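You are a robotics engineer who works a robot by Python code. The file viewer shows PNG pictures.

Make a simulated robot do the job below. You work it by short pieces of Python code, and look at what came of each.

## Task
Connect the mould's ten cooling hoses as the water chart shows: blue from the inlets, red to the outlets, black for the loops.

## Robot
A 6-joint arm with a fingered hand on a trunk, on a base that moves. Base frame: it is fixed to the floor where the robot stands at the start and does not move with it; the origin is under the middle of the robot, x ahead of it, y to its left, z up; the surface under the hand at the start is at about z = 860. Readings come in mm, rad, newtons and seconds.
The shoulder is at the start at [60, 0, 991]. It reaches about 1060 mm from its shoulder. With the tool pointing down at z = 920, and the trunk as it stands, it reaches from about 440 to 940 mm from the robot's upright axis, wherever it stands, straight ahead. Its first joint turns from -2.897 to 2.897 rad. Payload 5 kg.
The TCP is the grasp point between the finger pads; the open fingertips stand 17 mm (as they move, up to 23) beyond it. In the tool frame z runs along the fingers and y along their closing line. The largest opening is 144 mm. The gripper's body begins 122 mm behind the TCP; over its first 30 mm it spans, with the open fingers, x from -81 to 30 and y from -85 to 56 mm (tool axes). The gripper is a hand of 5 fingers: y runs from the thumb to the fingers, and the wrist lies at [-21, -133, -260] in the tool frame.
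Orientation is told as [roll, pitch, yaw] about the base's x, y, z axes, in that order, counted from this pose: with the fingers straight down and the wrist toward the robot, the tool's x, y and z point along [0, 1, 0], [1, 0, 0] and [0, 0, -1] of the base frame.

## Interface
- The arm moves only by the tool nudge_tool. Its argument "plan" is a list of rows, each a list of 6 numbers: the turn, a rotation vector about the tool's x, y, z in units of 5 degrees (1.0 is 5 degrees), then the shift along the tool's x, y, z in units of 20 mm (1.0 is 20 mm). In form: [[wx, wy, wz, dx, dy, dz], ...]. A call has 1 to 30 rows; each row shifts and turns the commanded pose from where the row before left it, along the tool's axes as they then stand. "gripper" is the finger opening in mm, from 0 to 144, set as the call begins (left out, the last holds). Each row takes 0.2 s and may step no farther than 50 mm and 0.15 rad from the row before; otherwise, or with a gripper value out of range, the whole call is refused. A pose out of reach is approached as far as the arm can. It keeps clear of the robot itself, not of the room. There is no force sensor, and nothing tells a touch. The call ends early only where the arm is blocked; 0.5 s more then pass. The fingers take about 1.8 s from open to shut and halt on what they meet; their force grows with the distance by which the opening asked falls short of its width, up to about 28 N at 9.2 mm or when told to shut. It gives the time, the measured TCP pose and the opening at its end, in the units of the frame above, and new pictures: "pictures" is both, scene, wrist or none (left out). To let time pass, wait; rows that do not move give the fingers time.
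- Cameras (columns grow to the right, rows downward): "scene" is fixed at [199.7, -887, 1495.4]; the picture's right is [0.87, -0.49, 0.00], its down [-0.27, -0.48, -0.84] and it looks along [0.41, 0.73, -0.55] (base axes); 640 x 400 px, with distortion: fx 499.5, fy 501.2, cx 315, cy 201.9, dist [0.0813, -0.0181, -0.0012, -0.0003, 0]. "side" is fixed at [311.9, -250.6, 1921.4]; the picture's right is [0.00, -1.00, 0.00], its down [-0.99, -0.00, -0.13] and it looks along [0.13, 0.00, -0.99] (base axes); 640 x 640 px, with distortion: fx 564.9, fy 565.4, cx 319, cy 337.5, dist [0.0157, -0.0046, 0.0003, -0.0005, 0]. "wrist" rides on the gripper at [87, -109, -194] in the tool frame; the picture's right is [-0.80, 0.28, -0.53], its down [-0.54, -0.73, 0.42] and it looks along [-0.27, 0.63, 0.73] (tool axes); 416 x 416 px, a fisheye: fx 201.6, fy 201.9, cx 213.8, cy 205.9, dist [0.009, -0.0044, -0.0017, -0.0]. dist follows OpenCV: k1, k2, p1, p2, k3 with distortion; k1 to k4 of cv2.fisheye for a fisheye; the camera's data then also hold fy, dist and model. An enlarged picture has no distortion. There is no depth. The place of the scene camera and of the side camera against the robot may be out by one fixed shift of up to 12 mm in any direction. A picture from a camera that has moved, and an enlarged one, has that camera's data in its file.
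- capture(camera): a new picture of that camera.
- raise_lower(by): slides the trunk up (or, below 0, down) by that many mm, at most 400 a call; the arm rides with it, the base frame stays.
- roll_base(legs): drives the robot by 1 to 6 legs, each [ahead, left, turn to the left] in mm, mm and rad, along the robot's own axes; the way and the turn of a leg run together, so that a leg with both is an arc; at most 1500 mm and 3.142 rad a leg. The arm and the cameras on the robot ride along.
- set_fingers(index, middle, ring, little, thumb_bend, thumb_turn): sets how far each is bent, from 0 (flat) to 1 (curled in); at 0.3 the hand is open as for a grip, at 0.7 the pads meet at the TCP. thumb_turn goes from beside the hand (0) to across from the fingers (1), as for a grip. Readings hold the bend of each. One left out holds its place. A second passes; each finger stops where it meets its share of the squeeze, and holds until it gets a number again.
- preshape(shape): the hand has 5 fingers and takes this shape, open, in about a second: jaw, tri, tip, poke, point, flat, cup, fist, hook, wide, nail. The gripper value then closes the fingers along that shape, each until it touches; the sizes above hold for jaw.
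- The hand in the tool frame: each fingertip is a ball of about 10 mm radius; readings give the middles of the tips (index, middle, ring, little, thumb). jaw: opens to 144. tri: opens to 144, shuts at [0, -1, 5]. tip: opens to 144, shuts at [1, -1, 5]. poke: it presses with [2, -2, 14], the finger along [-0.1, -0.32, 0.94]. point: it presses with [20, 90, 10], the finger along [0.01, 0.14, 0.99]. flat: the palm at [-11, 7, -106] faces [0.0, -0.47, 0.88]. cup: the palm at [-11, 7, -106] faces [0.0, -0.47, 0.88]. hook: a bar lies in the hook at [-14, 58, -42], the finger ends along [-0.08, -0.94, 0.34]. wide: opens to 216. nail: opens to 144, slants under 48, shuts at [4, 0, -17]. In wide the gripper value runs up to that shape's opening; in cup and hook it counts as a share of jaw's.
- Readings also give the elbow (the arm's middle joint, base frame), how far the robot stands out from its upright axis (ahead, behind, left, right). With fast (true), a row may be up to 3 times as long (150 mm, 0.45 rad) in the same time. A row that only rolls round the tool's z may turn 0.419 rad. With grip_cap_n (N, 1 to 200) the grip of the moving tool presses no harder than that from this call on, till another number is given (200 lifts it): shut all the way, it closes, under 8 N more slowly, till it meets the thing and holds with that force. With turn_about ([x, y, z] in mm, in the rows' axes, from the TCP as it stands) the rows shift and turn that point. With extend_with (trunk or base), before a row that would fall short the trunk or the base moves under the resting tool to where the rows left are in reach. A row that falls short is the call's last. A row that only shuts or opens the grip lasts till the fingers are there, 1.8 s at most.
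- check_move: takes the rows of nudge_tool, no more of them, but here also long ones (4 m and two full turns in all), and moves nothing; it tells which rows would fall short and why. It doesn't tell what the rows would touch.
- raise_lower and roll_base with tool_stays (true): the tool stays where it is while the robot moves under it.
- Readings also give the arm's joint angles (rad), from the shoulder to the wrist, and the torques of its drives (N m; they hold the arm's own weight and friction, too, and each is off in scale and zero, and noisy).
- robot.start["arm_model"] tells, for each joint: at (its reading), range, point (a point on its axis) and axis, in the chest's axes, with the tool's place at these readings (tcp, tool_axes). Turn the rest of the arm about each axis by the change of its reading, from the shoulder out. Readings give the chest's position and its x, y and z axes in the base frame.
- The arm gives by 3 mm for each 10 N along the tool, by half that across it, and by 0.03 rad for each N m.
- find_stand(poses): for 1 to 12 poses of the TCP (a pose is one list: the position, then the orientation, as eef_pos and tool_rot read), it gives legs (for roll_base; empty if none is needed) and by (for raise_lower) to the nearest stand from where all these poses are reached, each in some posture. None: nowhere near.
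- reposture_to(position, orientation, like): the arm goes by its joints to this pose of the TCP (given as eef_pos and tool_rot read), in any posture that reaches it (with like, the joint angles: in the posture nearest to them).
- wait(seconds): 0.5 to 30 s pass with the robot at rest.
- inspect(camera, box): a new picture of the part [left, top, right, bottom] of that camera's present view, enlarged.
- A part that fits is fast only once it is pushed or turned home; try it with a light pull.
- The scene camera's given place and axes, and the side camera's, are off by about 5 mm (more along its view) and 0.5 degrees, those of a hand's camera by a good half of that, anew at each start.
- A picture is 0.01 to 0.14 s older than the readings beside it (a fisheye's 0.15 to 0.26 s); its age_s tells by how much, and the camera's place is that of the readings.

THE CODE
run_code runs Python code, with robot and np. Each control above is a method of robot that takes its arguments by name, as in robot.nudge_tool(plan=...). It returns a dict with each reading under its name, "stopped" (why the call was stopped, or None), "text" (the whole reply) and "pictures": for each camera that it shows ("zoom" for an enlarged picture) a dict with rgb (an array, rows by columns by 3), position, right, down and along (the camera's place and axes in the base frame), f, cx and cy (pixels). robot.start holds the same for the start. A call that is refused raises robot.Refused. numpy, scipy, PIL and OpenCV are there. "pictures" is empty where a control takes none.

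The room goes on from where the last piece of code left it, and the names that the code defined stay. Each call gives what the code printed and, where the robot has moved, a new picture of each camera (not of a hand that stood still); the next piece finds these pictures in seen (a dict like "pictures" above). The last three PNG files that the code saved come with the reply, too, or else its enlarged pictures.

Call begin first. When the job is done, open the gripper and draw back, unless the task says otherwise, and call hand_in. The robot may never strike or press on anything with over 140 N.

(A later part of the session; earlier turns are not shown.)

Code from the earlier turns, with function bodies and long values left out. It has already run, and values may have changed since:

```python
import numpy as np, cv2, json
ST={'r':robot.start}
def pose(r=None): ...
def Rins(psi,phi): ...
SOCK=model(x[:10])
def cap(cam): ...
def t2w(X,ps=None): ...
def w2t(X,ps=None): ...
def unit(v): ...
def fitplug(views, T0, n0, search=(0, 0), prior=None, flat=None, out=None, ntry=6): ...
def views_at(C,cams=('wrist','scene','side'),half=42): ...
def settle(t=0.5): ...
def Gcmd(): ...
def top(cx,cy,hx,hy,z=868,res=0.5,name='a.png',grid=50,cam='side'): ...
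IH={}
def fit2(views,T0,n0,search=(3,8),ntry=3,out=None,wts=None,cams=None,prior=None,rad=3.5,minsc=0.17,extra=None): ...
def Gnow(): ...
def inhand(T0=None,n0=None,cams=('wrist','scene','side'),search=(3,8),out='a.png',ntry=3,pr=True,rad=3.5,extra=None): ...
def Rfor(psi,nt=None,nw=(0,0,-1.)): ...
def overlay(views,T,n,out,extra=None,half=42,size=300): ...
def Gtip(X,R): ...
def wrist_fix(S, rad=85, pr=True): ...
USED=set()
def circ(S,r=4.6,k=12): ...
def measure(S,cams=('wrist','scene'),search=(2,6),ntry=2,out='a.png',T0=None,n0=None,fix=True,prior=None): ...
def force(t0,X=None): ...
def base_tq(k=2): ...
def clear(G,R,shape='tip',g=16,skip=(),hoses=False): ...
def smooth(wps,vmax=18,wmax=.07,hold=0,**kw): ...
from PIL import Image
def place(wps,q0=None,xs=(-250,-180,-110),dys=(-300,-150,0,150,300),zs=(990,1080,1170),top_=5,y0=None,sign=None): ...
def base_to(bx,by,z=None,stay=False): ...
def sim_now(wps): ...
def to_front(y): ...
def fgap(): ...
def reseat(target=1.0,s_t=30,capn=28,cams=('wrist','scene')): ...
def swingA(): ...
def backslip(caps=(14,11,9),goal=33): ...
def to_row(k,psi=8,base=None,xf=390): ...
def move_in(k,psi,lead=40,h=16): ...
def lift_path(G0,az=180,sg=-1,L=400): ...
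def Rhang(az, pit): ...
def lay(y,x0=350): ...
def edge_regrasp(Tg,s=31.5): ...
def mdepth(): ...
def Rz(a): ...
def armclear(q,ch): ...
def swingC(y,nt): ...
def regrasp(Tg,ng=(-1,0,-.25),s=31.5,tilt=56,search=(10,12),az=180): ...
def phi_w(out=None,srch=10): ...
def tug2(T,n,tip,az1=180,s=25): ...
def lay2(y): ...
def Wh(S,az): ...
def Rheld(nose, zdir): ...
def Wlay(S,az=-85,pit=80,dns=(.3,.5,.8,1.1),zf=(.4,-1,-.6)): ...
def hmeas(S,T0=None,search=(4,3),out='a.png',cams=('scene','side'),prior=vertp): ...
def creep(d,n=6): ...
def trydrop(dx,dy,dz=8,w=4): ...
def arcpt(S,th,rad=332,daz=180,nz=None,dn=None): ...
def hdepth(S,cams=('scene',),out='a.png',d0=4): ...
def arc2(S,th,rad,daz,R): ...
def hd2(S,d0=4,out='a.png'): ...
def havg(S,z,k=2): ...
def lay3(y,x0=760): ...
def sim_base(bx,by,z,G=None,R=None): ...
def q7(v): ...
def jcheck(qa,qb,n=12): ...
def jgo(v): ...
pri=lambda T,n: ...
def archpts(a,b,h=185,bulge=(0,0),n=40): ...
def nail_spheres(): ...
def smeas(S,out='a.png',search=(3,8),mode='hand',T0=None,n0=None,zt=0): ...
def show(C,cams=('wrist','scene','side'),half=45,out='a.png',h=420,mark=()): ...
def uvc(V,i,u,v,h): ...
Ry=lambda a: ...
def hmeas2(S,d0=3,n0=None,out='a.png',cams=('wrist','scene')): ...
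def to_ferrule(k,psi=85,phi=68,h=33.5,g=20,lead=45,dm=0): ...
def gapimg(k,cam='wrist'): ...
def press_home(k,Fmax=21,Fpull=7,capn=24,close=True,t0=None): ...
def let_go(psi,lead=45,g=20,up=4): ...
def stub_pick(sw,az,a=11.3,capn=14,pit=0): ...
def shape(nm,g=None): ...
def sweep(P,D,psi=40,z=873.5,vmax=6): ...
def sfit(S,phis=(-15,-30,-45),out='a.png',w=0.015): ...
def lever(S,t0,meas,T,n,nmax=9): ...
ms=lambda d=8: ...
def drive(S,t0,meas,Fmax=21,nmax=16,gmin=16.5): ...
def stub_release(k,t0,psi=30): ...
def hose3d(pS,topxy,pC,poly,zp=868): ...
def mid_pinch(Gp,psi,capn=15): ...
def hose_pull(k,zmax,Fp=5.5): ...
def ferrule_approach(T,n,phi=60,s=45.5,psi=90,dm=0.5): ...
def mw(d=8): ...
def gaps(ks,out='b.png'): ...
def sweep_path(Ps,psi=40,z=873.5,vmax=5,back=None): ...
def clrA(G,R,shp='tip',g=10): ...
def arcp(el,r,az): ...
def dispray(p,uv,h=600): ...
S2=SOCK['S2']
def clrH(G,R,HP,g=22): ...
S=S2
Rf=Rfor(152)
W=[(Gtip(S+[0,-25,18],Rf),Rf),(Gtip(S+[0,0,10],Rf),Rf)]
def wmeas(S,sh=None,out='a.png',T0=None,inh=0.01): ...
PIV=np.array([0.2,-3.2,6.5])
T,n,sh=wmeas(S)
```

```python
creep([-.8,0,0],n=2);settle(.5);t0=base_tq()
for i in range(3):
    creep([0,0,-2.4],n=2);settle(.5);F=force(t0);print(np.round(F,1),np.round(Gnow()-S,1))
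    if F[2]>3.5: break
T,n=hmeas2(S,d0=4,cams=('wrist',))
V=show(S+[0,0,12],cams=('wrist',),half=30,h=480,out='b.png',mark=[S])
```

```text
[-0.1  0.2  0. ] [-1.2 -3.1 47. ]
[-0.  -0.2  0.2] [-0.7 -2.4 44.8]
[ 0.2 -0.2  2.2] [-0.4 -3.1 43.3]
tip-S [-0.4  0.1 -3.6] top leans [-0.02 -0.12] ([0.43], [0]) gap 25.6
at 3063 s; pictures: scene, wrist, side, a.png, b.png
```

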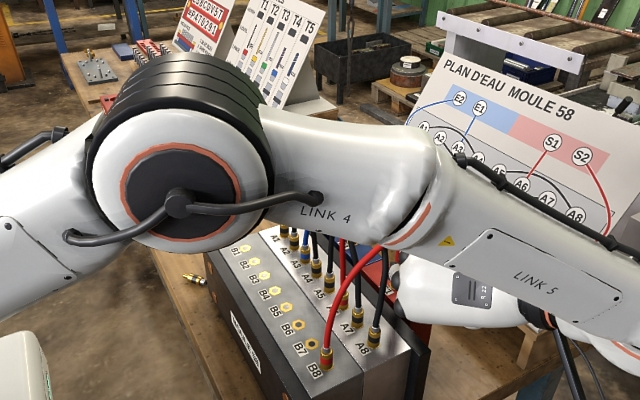

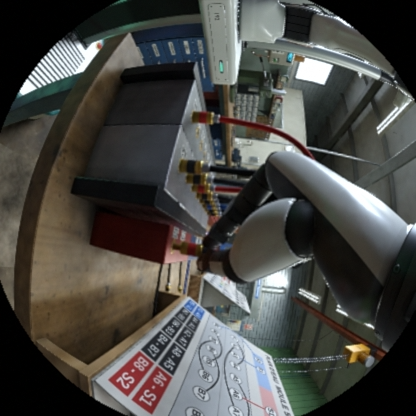

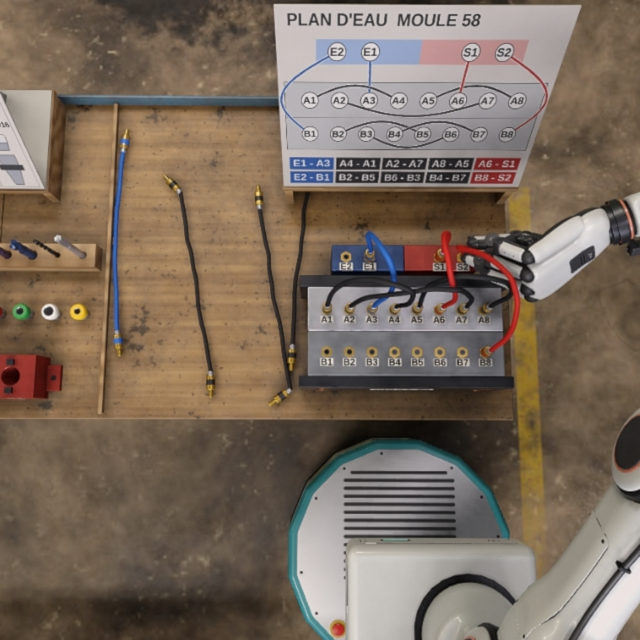

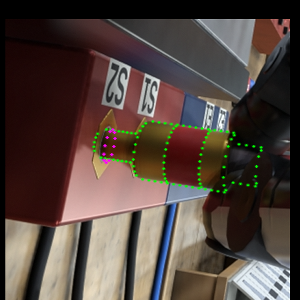

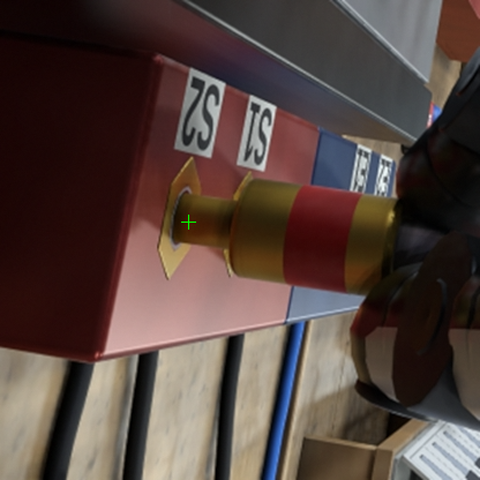

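```python
def mw1(d=8):
    T,n=hmeas2(S,d0=d,n0=[0,0,-1],cams=('wrist',));IH['sc']=[1];return T,n
creep([0,2.5,-1.5],n=3);settle(.5);print(np.round(force(t0),1),np.round(Gnow()-S,1));T,n=mw1(5)
creep([0,0,-2],n=3);settle(.5);print(np.round(force(t0),1),np.round(Gnow()-S,1));T,n=mw1(7)
V=show(S+[0,0,12],cams=('wrist',),half=30,h=480,out='b.png',mark=[S])
```

```text
[ 0.1 -0.7 -4.1] [-1.5  0.6 41.8]
tip-S [-0.7 -0.8 -7.5] top leans [-0.01  0.26] ([0.38], [0]) gap 23.8
[-0.8  0.8 -0. ] [-0.6  2.6 40.8]
tip-S [-0.6  0.2 -4. ] top leans [-0.02 -0.09] ([0.36], [0]) gap 25.6
at 3066 s; pictures: scene, wrist, side, a.png, b.png
```

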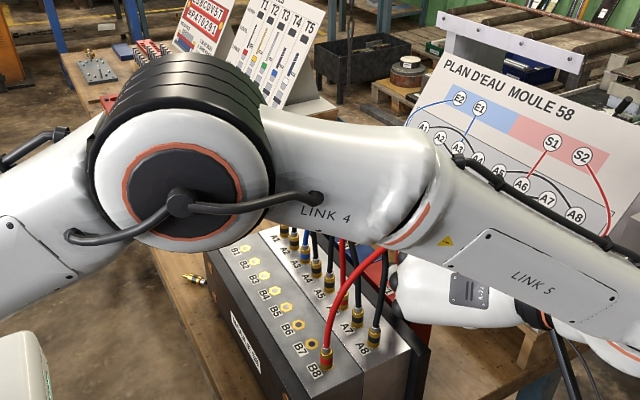

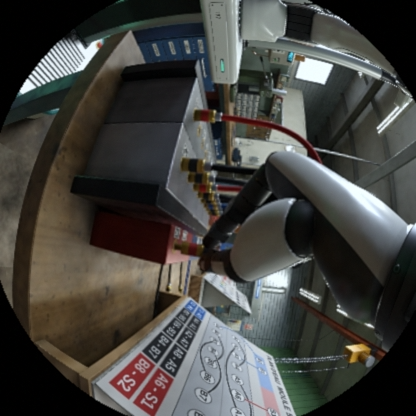

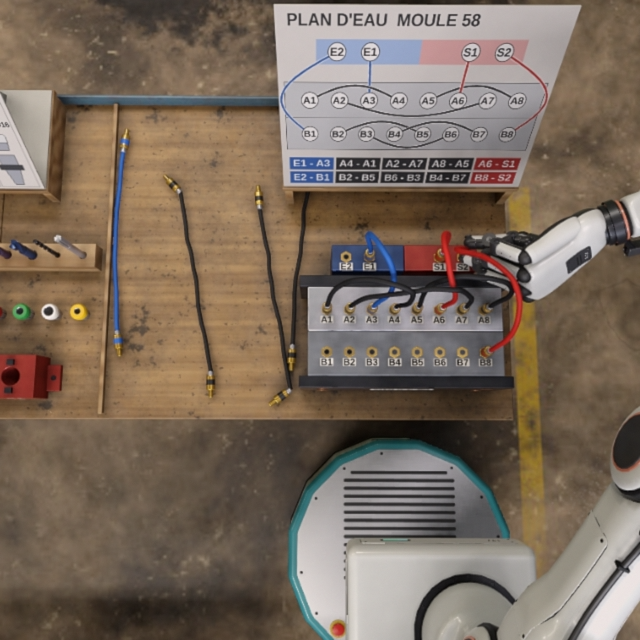

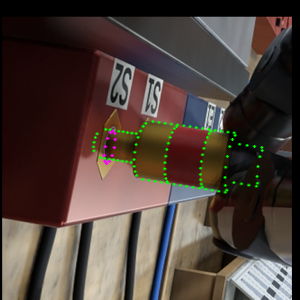

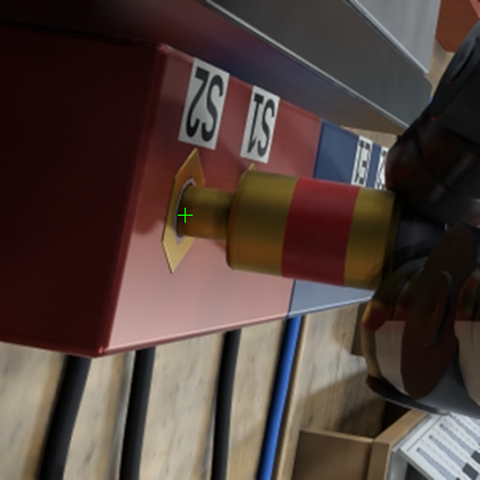

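```python
f=ST['r']['fingertips'];print(f[0],f[4],np.round(t2w((np.array(f[0])+f[4])/2)-S,1))
V=show(S+[0,0,25],cams=('wrist','side'),half=30,h=600,out='b.png',mark=[S,S+[0,0,44],t2w(f[0]),t2w(f[4])])
```

```text
[3.1, 5.5, 6.5] [-4.2, -19.0, 6.0] [-0.6  2.6 40.8]
at 3066 s; pictures: b.png
```

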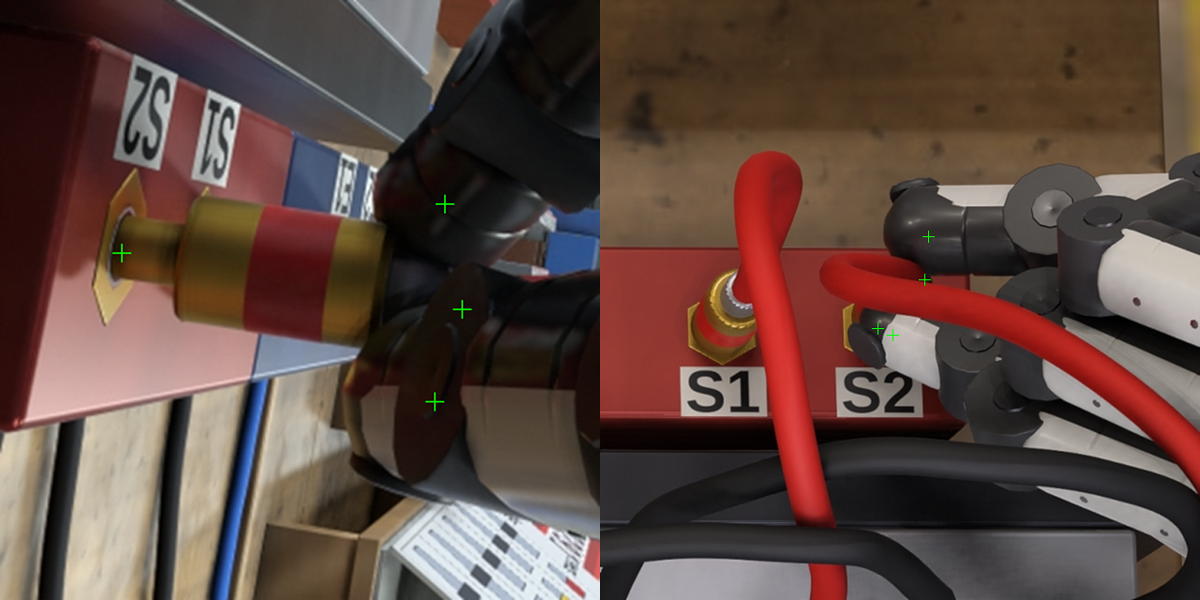

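```python
def cstep(S,dz,off=(0,0),k=.7):
    e=(S+np.r_[off,0]-Gnow())[:2]*k;creep([e[0],e[1],dz],n=3);settle(.5);F=force(t0);print('F',np.round(F,1),'G',np.round(Gnow()-S,1),'gap %.1f'%fgap());return F
for i in range(4):
    F=cstep(S,-1.6)
    if F[2]>8: break
V=show(S+[0,0,18],cams=('wrist',),half=30,h=480,out='b.png',mark=[S])
```

```text
F [-0.1  0.2 -1.7] G [-1.3  0.2 37.7] gap 25.2
F [-1.2  0.1  2.7] G [ 1.1  1.1 38.1] gap 25.3
F [-1.1  0.9  4.6] G [-0.5 -0.9 37.1] gap 25.3
F [-2.   1.2  9. ] G [-0.9 -0.  36. ] gap 24.8
at 3072 s; pictures: scene, wrist, side, b.png
```

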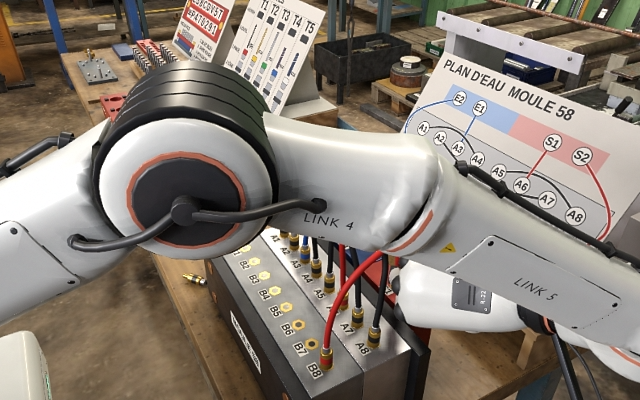

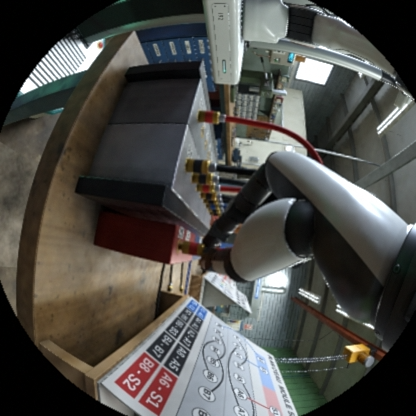

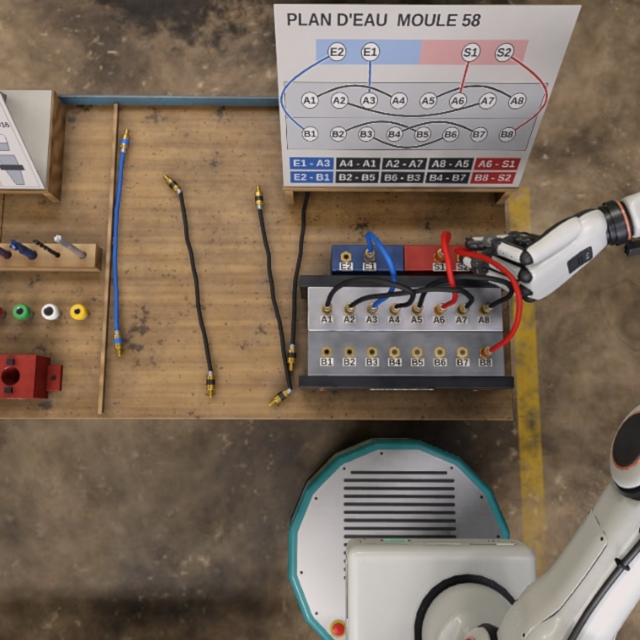

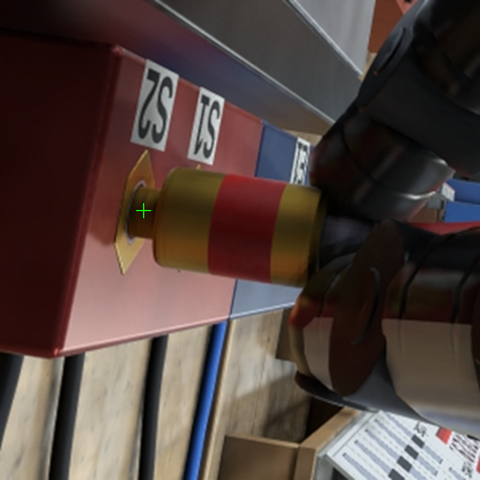

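```python
for i in range(7):
    F=cstep(S,-1.8,k=.3)
    if F[2]>19 or fgap()<20: break
V=show(S+[0,0,18],cams=('wrist',),half=30,h=480,out='b.png',mark=[S])
```

```text
F [-2.6  1.3 11.7] G [-1.5  1.2 36.8] gap 23.7
F [-3.1  1.9 13.8] G [-1.1  0.3 35.5] gap 25.2
F [-3.3  1.3 11.3] G [-0.2 -0.9 31.5] gap 25.2
F [-3.4  0.2 13.9] G [ 0.2 -0.9 31.2] gap 25.2
F [-3.6  0.7 18.1] G [-0.1  0.8 31.2] gap 25.7
F [-3.6  0.8 20.3] G [-0.1  0.7 31. ] gap 25.7
at 3080 s; pictures: scene, wrist, side, b.png
```

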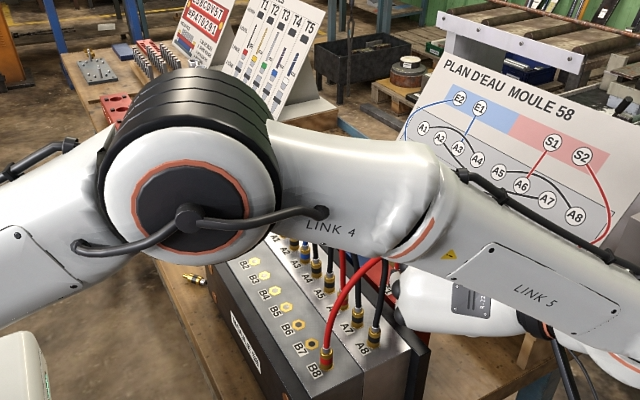

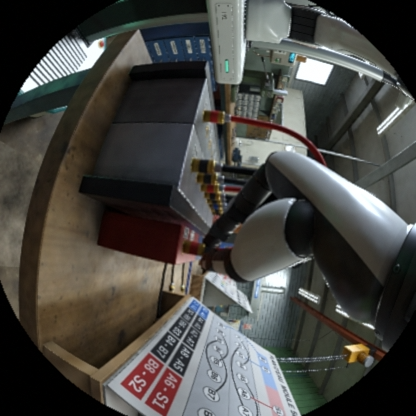

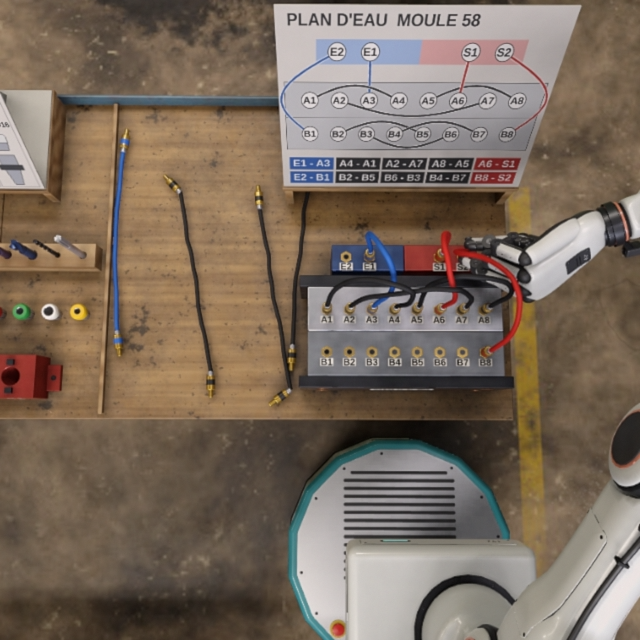

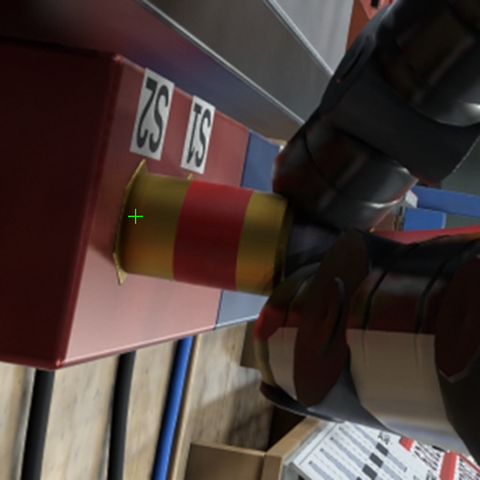

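```python
press_home('S2',Fmax=21,close=False,t0=t0)
let_go(152,60,up=8);USED.add('S2')
gaps(['S2','B8','A8'])
```

```text
24/30.2/g26 UP 18/30.6/g26 11/31.0/g26 1/32.1/g26 -4/32.4/g24 -10/33.4/g24
at 3092 s; pictures: scene, wrist, side, a.png, b.png
```

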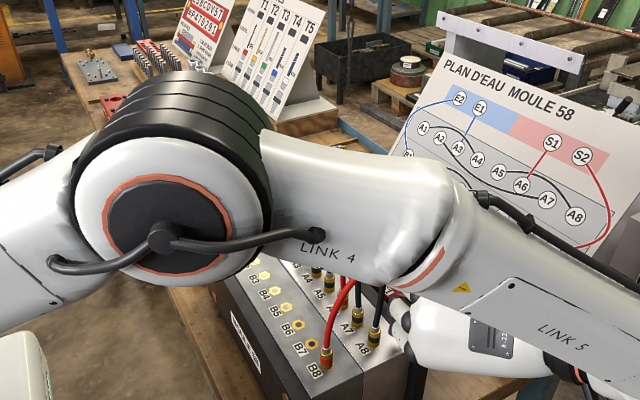

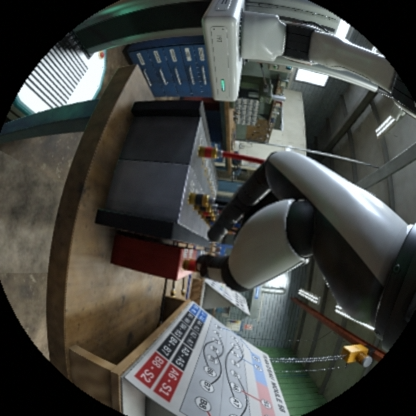

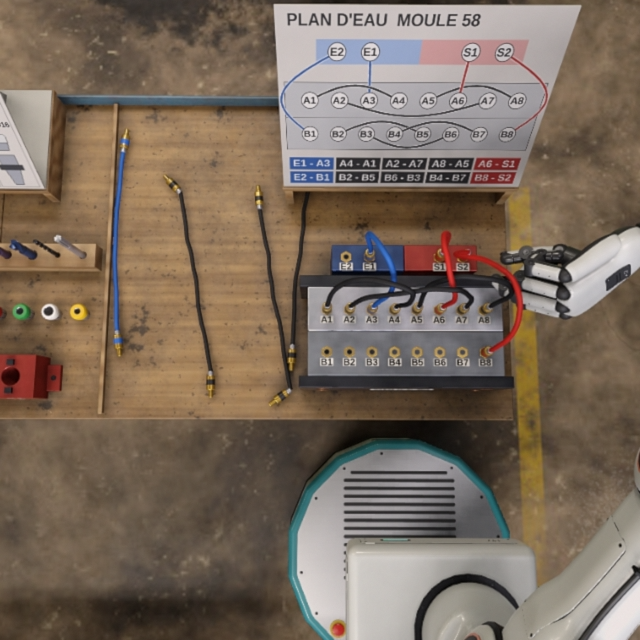

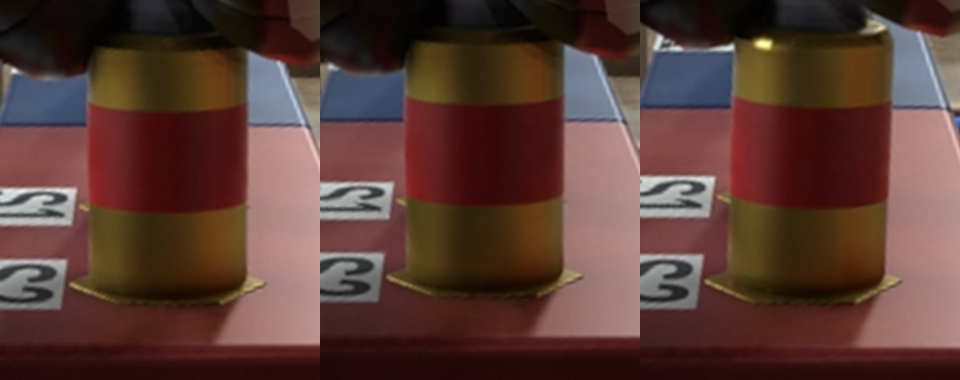

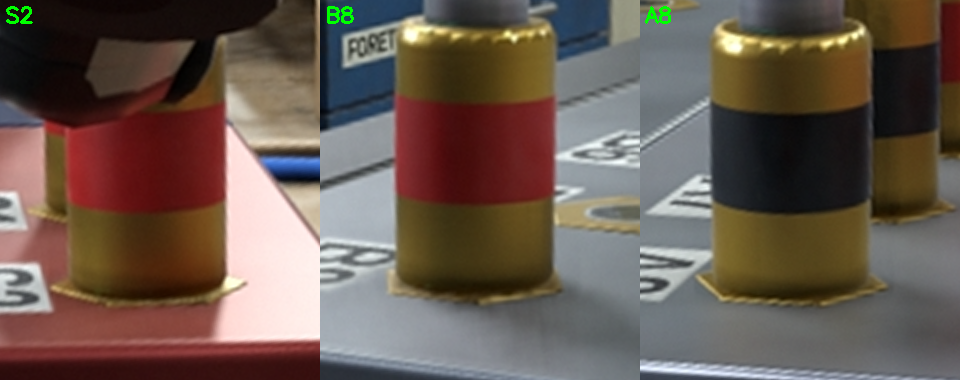

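```python
W=[(np.array([540,-650,1030.]),Rins(140,56)),(np.array([430,-680,1060.]),Rins(115,56))];assert sim_now(W);smooth(W,vmax=20,wmax=.07)
assert sim_base(-200,-290,1175);base_to(-200,-290,1175,stay=True)
W=[(np.array([330,-640,1060.]),Rins(92,58)),(np.array([330,-545,1030.]),Rins(82,64))];assert sim_now(W);smooth(W,vmax=20,wmax=.07)
V=to_ferrule('B8',psi=85,phi=68)
```

```text
sim margin 0.47 s6 1.92 [ 0.9   0.42  1.9  -1.62 -1.92  0.13]
base sim margin 0.36 s6 1.92 [ 0.94  1.12  0.71 -1.24 -2.46  0.83]
base [-197.2, -290.1, 0.0] None [0.944, 1.117, 0.0, 0.71, -1.232, -2.468, 0.848]
chest [-197.4, -291.6, 1172.7] G [ 431.44 -683.8  1058.9 ] q [ 0.94  1.12  0.71 -1.23 -2.47  0.85]
sim margin 0.36 s6 1.51 [ 1.01  0.36  2.21 -1.33 -1.51 -0.24]
{'mould': 23, 'A7': 52, 'A8': 53}
sim margin 0.44 s6 1.49 [ 0.86  0.56  2.02 -1.21 -1.49 -0.31]
err [ 0.69 -1.75  0.01] [-0.72  2.44 33.69]
at 3111 s; pictures: scene, wrist, side, a.png
```

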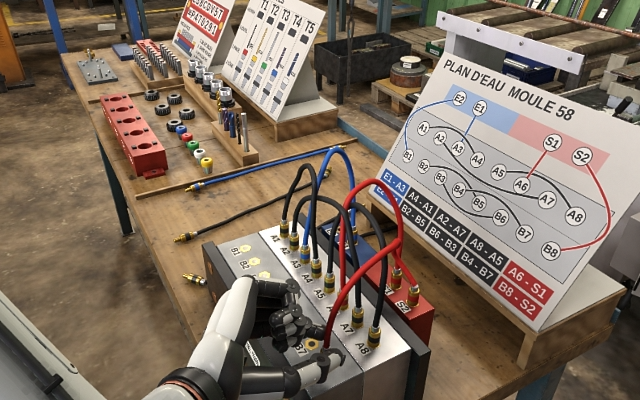

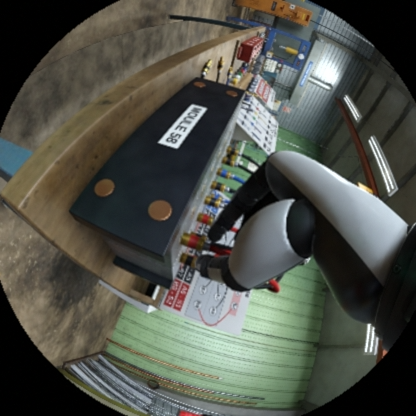

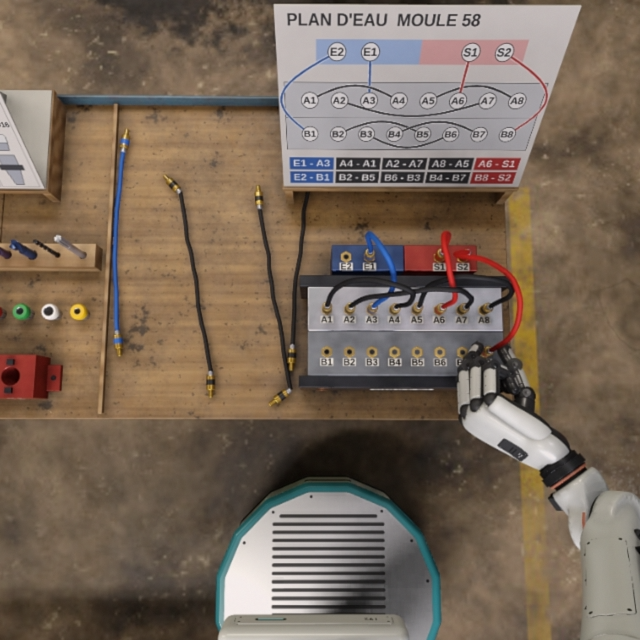

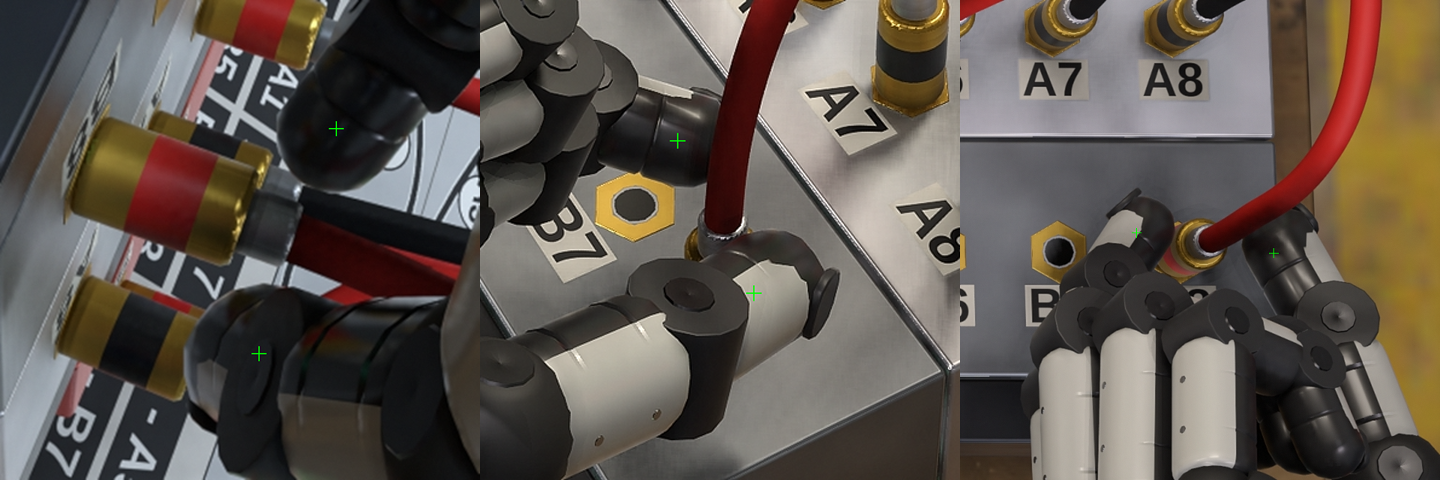

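```python
press_home('B8',Fmax=20)
let_go(85,60,up=8)
```

```text
8/33.9/g23 13/33.7/g23 16/32.0/g26 22/30.2/g26 UP 13/30.7/g26 4/33.6/g26 -3/33.7/g26 -9/33.6/g25
at 3128 s; pictures: scene, wrist, side, a.png
```

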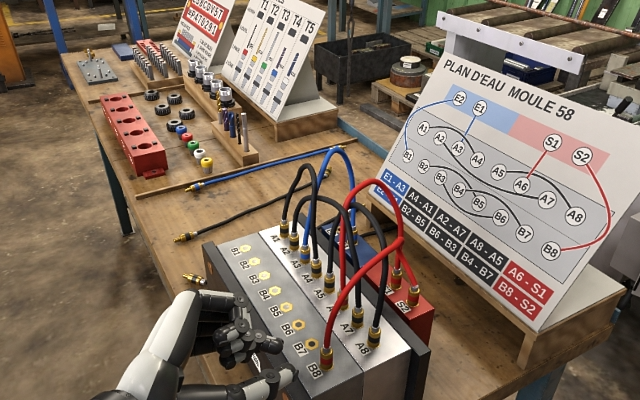

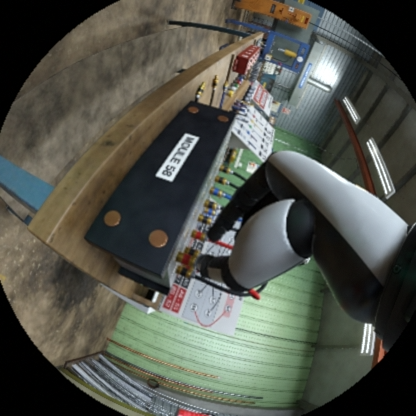

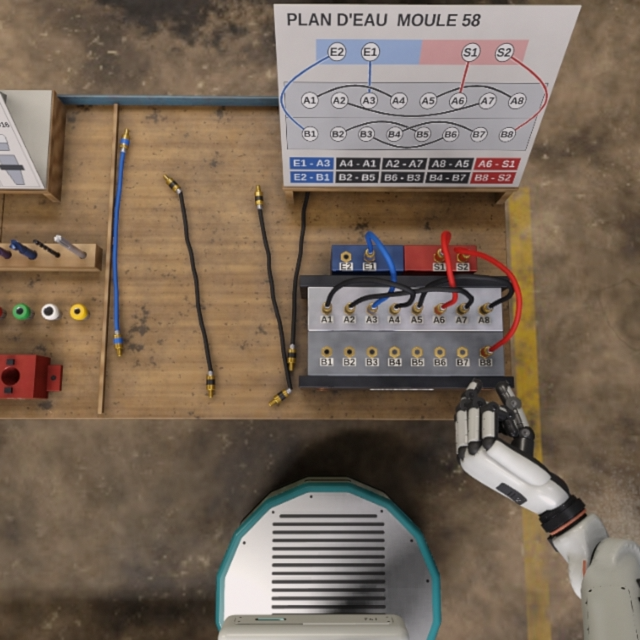

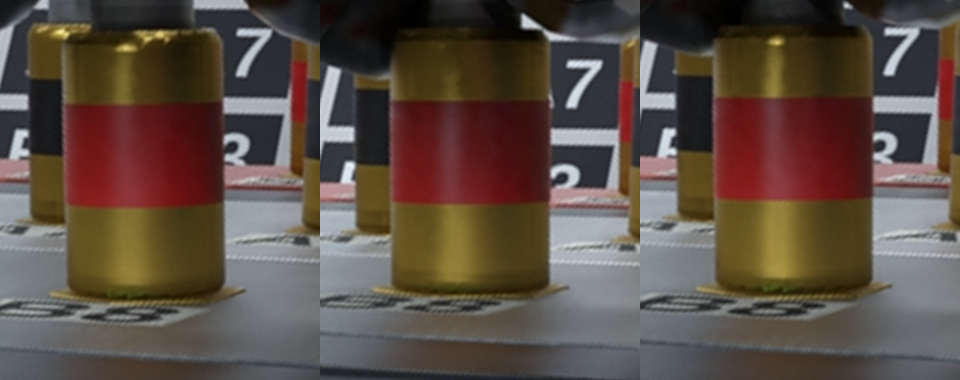

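```python
W=[(np.array([320,-510,1080.]),Rins(78,45)),(np.array([310,-420,1220.]),Rins(60,5))];assert sim_now(W);smooth(W,vmax=28,wmax=.08)
base_to(-50,-20,1140);shape('nail',22)
W=[(np.array([520,60,1100.]),Rins(55,0))];assert sim_now(W);smooth(W,vmax=30,wmax=.08);settle()
pS=top(720,-50,110,120,res=.3)
```

```text
sim margin 0.35 s6 1.33 [ 0.57  0.    1.76 -1.99 -1.64  1.85]
base [-51.1, -16.8, 0.006] None [0.581, 0.003, 0.0, 1.759, -1.977, -1.655, 1.854]
chest [-51.5, -17.8, 1139.0] G [ 453.77 -148.53 1187.22] q [ 0.58  0.    1.76 -1.98 -1.66  1.85]
sim margin 0.39 s6 1.06 [ 0.1   0.09  1.93 -2.13 -1.06  1.97]
at 3146 s; pictures: scene, wrist, side, a.png
```

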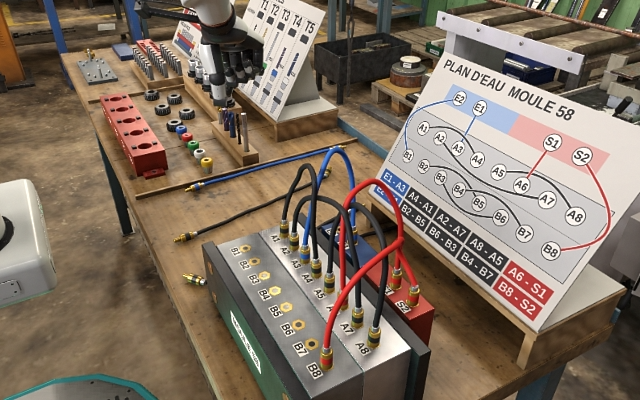

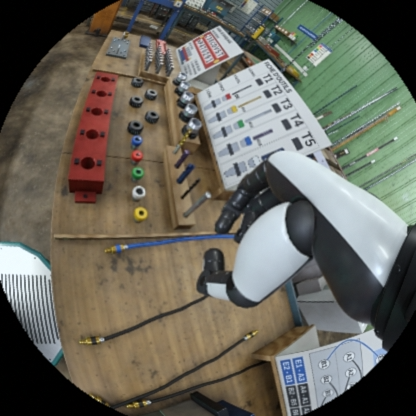

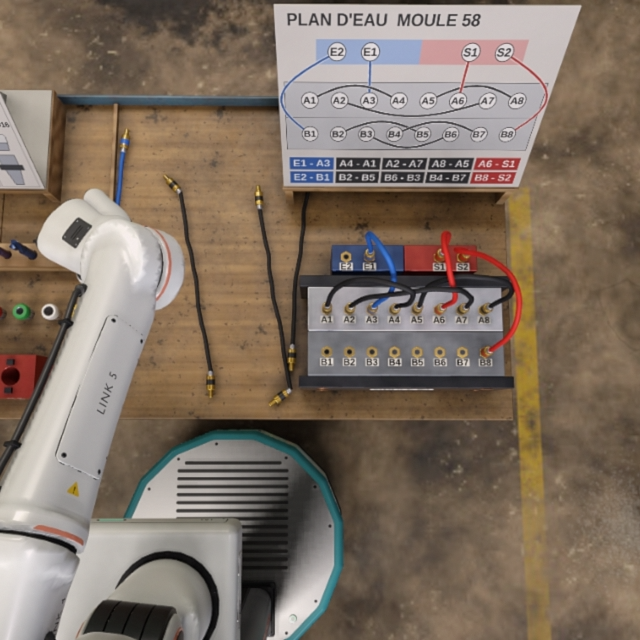

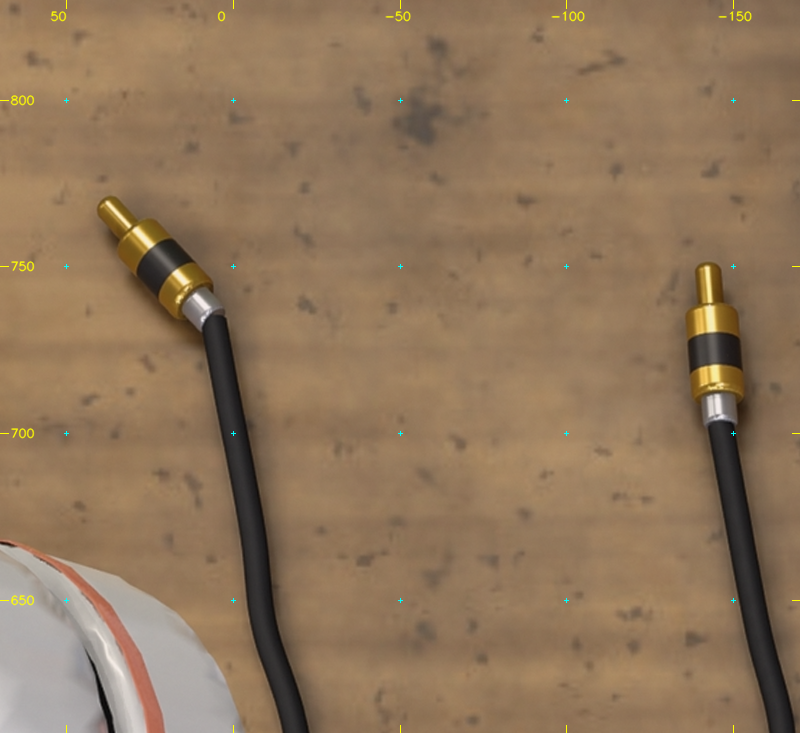

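```python
V=stub_pick((734.3,6.1),10,pit=5)
```

```text
sim margin 0.30 s6 1.19 [ 0.15  1.26  0.65 -1.98 -1.71  1.58]
[{'chart': 80, 'table': 84, 'rack': 102}, {'table': 14, 'chart': 46, 'rack': 91}]
down 7 [724.68   4.65 873.45] [-0.93  1.44  6.79]
closed w 3.8 lifted w 2.7
gap 23.338166166175096
gap 21.756378375088072
at 3163 s; pictures: scene, wrist, side, b.png
```

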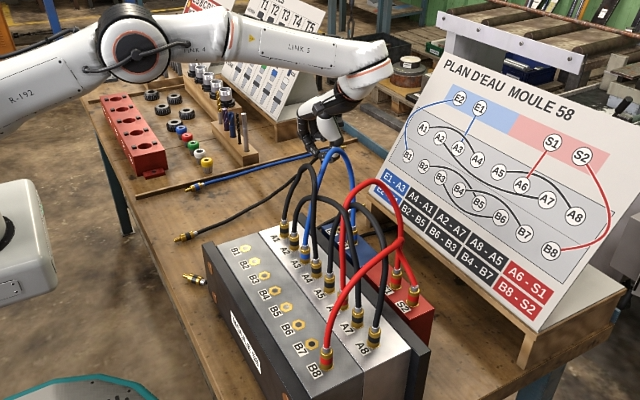

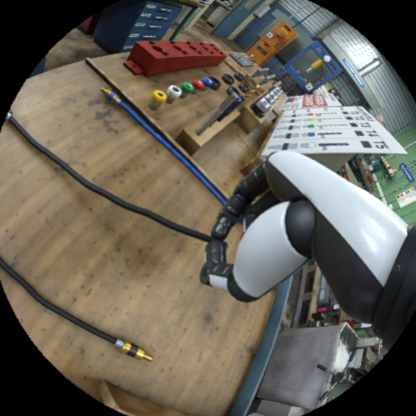

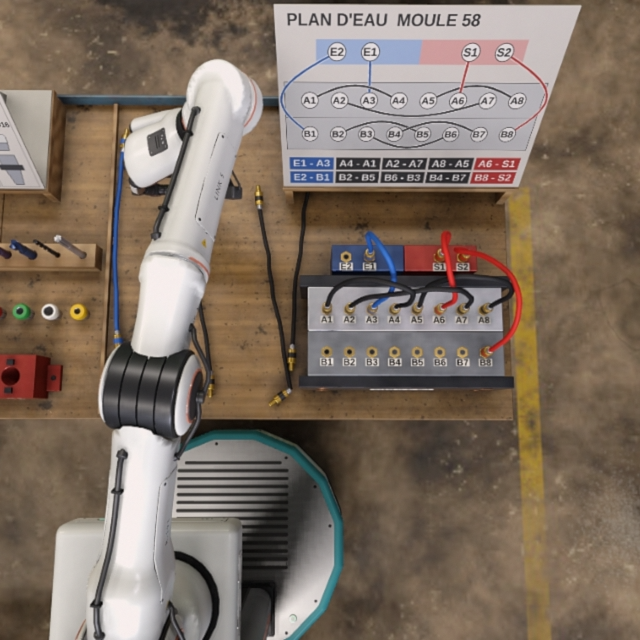

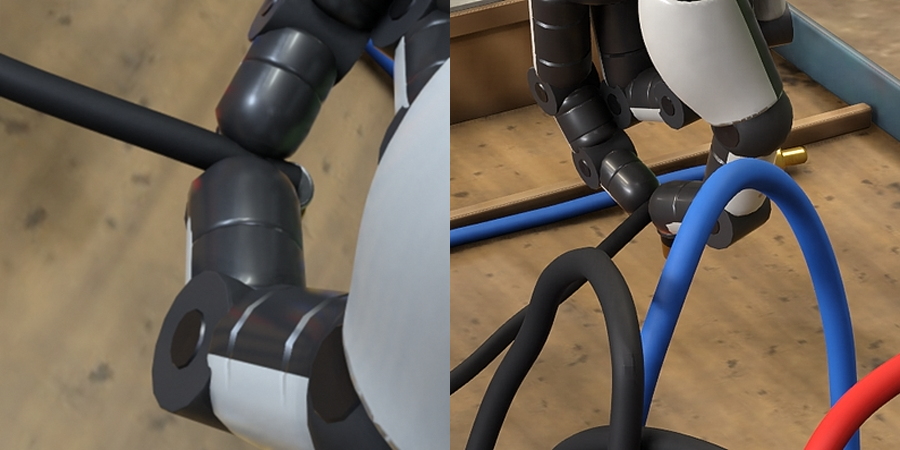

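```python
S=SOCK['B4'];R15=Rins(14,-10);Gs=Gtip(S+[0,20,28],R15)
W=[(np.array([700,0,1000.]),Rins(88,0)),(np.array([610,-20,1110.]),Rins(72,0)),(np.array([520,-70,1200.]),Rins(45,-4)),(np.array([450,-130,1205.]),R15)]
W2=[(np.array([425,-240,1160.]),R15),(np.array([410,-320,1100.]),R15),(Gs,R15)]
print(sim_now(W));print(sim_now(W+W2+[(Gs-[0,20,45],R15)]));print([clrA(*w) for w in W[-1:]+W2])
res=place(W[-1:]+W2+[(Gs-[0,20,45],R15)],xs=(-200,-130,-50),dys=(0,100),zs=(1140,1175),top_=12)
```

```text
sim margin 0.23 s6 1.25 [ 0.57 -0.17  1.97 -2.14 -1.25  2.49]
True
sim margin 0.23 s6 1.22 [ 1.    0.42  1.78 -2.01 -1.22  1.84]
True
[{'A1': (125, 268), 'A2': (149, 268), 'A3': (178, 268)}, {'A1': (50, 177), 'A2': (55, 213), 'A3': (73, 223)}, {'A3': (17, 163), 'A2': (20, 157), 'A4': (24, 164)}, {'A4': (1, 157), 'A3': (8, 156), 'A5': (8, 162)}]
  0.43 base(-200,-30,1175) m0.43 s6 1.11 [ 0.39  0.21  1.64 -2.22 -1.09  2.57] [ 0.78  0.68  1.46 -2.04 -1.11  2.01]
  0.43 base(-130,-30,1175) m0.43 s6 1.11 [ 0.45  0.03  1.85 -2.19 -1.09  2.49] [ 0.87  0.56  1.65 -2.01 -1.11  1.88]
  0.41 base(-130,-30,1140) m0.41 s6 1.17 [ 0.45  0.01  1.78 -2.2  -1.17  2.58] [ 0.87  0.51  1.63 -2.02 -1.17  1.96]
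  0.35 base(-200,-30,1140) m0.35 s6 1.17 [ 0.39  0.19  1.57 -2.23 -1.17  2.65] [ 0.78  0.63  1.43 -2.05 -1.17  2.08]
  0.34 base(-130,-130,1175) m0.34 s6 0.94 [ 0.23 -0.06  1.95 -2.31 -0.94  2.66] [ 0.74  0.39  1.92 -1.97 -0.94  1.81]
  0.29 base(-200,-130,1175) m0.29 s6 0.93 [ 0.2   0.13  1.74 -2.33 -0.94  2.71] [ 0.65  0.51  1.72 -2.01 -0.93  1.94]
  0.26 base(-130,-130,1140) m0.26 s6 1.00 [ 0.23 -0.08  1.88 -2.32 -1.03  2.74] [ 0.74  0.33  1.9  -2.01 -1.    1.91]
  0.23 base(-50,-30,1175) m0.23 s6 1.14 [ 0.54 -0.17  2.05 -2.15 -1.15  2.42] [ 0.98  0.44  1.83 -1.99 -1.14  1.75]
  0.22 base(-50,-30,1140) m0.22 s6 1.20 [ 0.54 -0.18  1.98 -2.15 -1.23  2.51] [ 0.98  0.39  1.81 -2.01 -1.2   1.83]
  0.21 base(-200,-130,1140) m0.21 s6 0.99 [ 0.2   0.11  1.67 -2.35 -1.03  2.79] [ 0.65  0.46  1.7  -2.04 -0.99  2.03]
  0.12 base(-50,-130,1175) m0.12 s6 0.98 [ 0.29 -0.28  2.16 -2.28 -0.99  2.62] [ 0.86  0.26  2.1  -1.95 -0.98  1.69]
  0.10 base(-50,-130,1140) m0.10 s6 1.05 [ 0.29 -0.3   2.09 -2.29 -1.08  2.71] [ 0.86  0.2   2.08 -1.99 -1.05  1.8 ]
at 3163 s; pictures: none, as the robot has not moved
```

```python
smooth(W,vmax=14,wmax=.05);settle(1);print(fgap());Image.fromarray(cap('scene')['rgb']).save('b.png')
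assert fgap()>18.6
smooth(W2,vmax=10,wmax=.05);settle(1)
T,n=sfit(S)
```

```text
21.972255232451676
tip-S [10.6 22.3 34.1] top leans [-0.26  0.13] [0.66] swivel tool [ -4.4   1.4 -19.7] phi -21.2 gap 21.6
at 3183 s; pictures: scene, wrist, side, b.png, a.png
```

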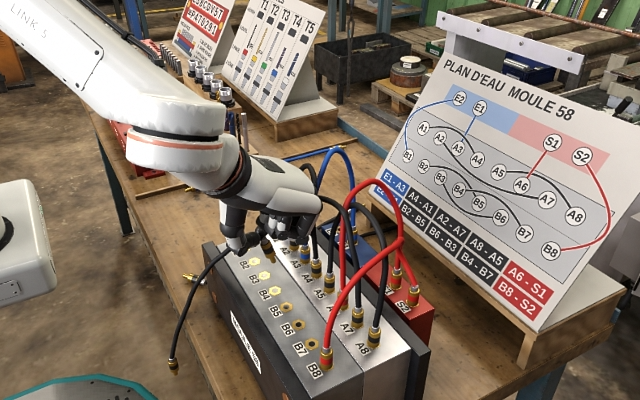

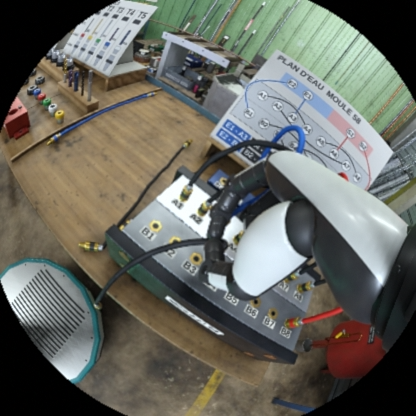

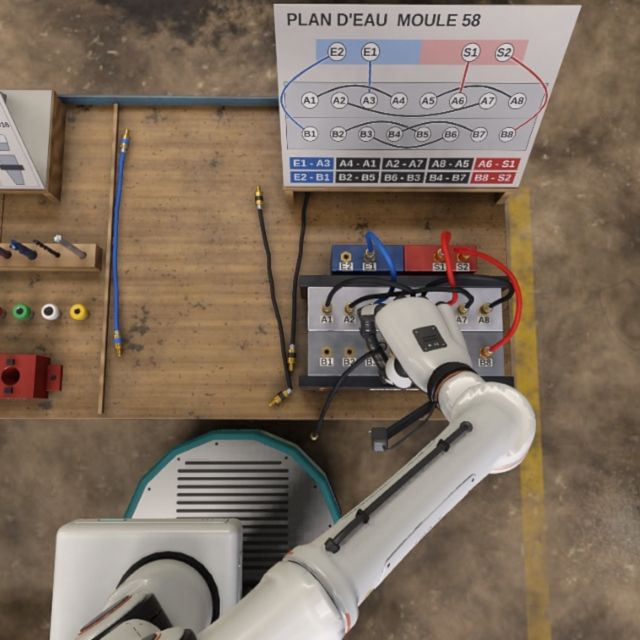

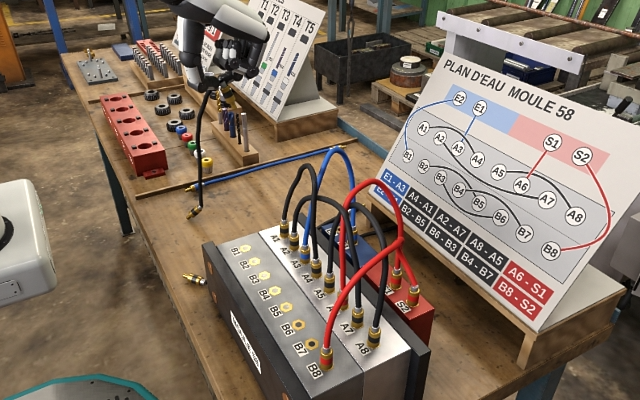

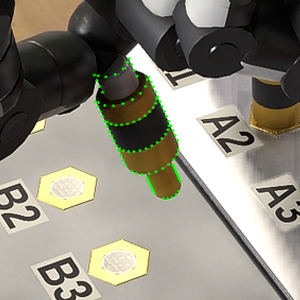

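```python
SW=w2t(T-48*n)
creep(S+[0,0,9]-T,n=10);settle(.8);T,n=sfit(S);SW=w2t(T-48*n)
creep(S+[0,0,2.5]-T,n=4);settle(.8);T,n=smeas(S)
V=show(S+[0,0,18],cams=('wrist','scene'),half=40,h=450,out='b.png');print(Gnow()-S)
```

```text
tip-S [-0.4  0.9  9.5] top leans [-0.27  0.13] [0.65] swivel tool [ -2.8   0.6 -19.7] phi -21.6 gap 21.6
tip-S [ 0.7 -9.3  3.8] top leans [-0.29  0.28] [0.67] swivel tool [ -4.9   0.8 -18.8] phi -30.5 gap 23.9
[-18.    12.72  46.6 ]
at 3189 s; pictures: scene, wrist, side, a.png, b.png
```

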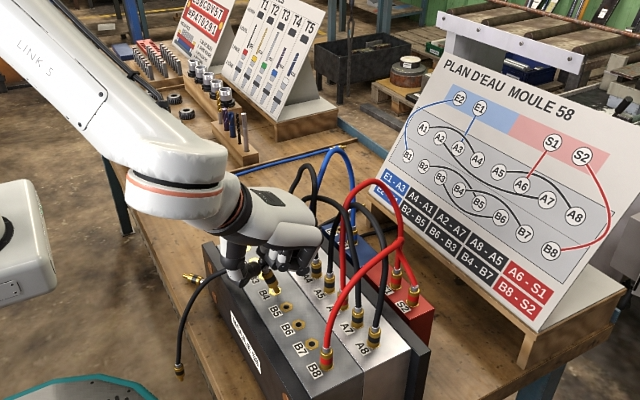

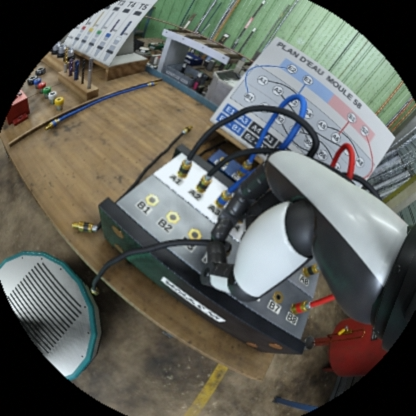

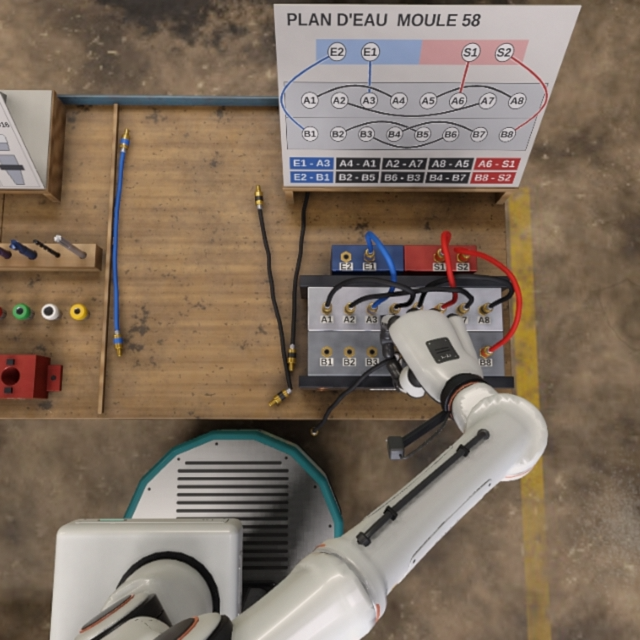

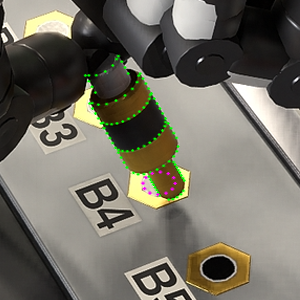

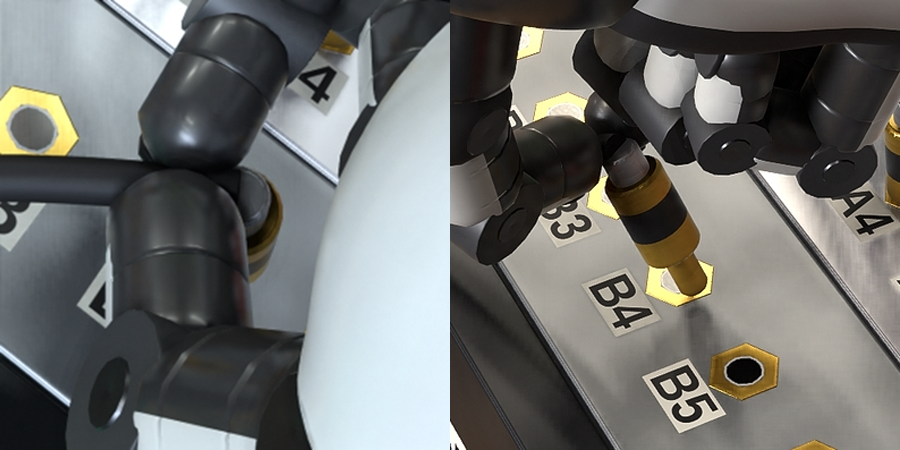

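```python
SW=w2t(T-48*n)
Rn=Rins(14,-17);Gn=Gtip(S+[0,0,9],Rn);print(clear(Gn-[0,0,25],Rn,'tip',10));creep([0,0,5],n=3)
smooth([(Gcmd()+(Gn-Gnow()),Rn)],vmax=4,wmax=.025);settle(1)
T,n=sfit(S);SW=w2t(T-48*n)
V=views_at(T-30*n,('scene','wrist'),half=40);T2,n2,sc=fit2(V,T,n,search=(2,6),ntry=3,out='b.png',wts=[1,1],rad=2,extra=circ(S));print(np.round(T2-S,1),np.round(-n2[:2],2),sc)
```

```text
{'mould': -5, 'A4': 26, 'A5': 27}
tip-S [ 2.3 -3.2 11.6] top leans [-0.27  0.21] [0.65] swivel tool [ -4.9   1.4 -19.1] phi -32.6 gap 22.6
[ 2.5 -2.7 10.9] [-0.26  0.21] ([0.64, 0.24], [0.1, 0.1])
at 3193 s; pictures: scene, wrist, side, a.png, b.png
```

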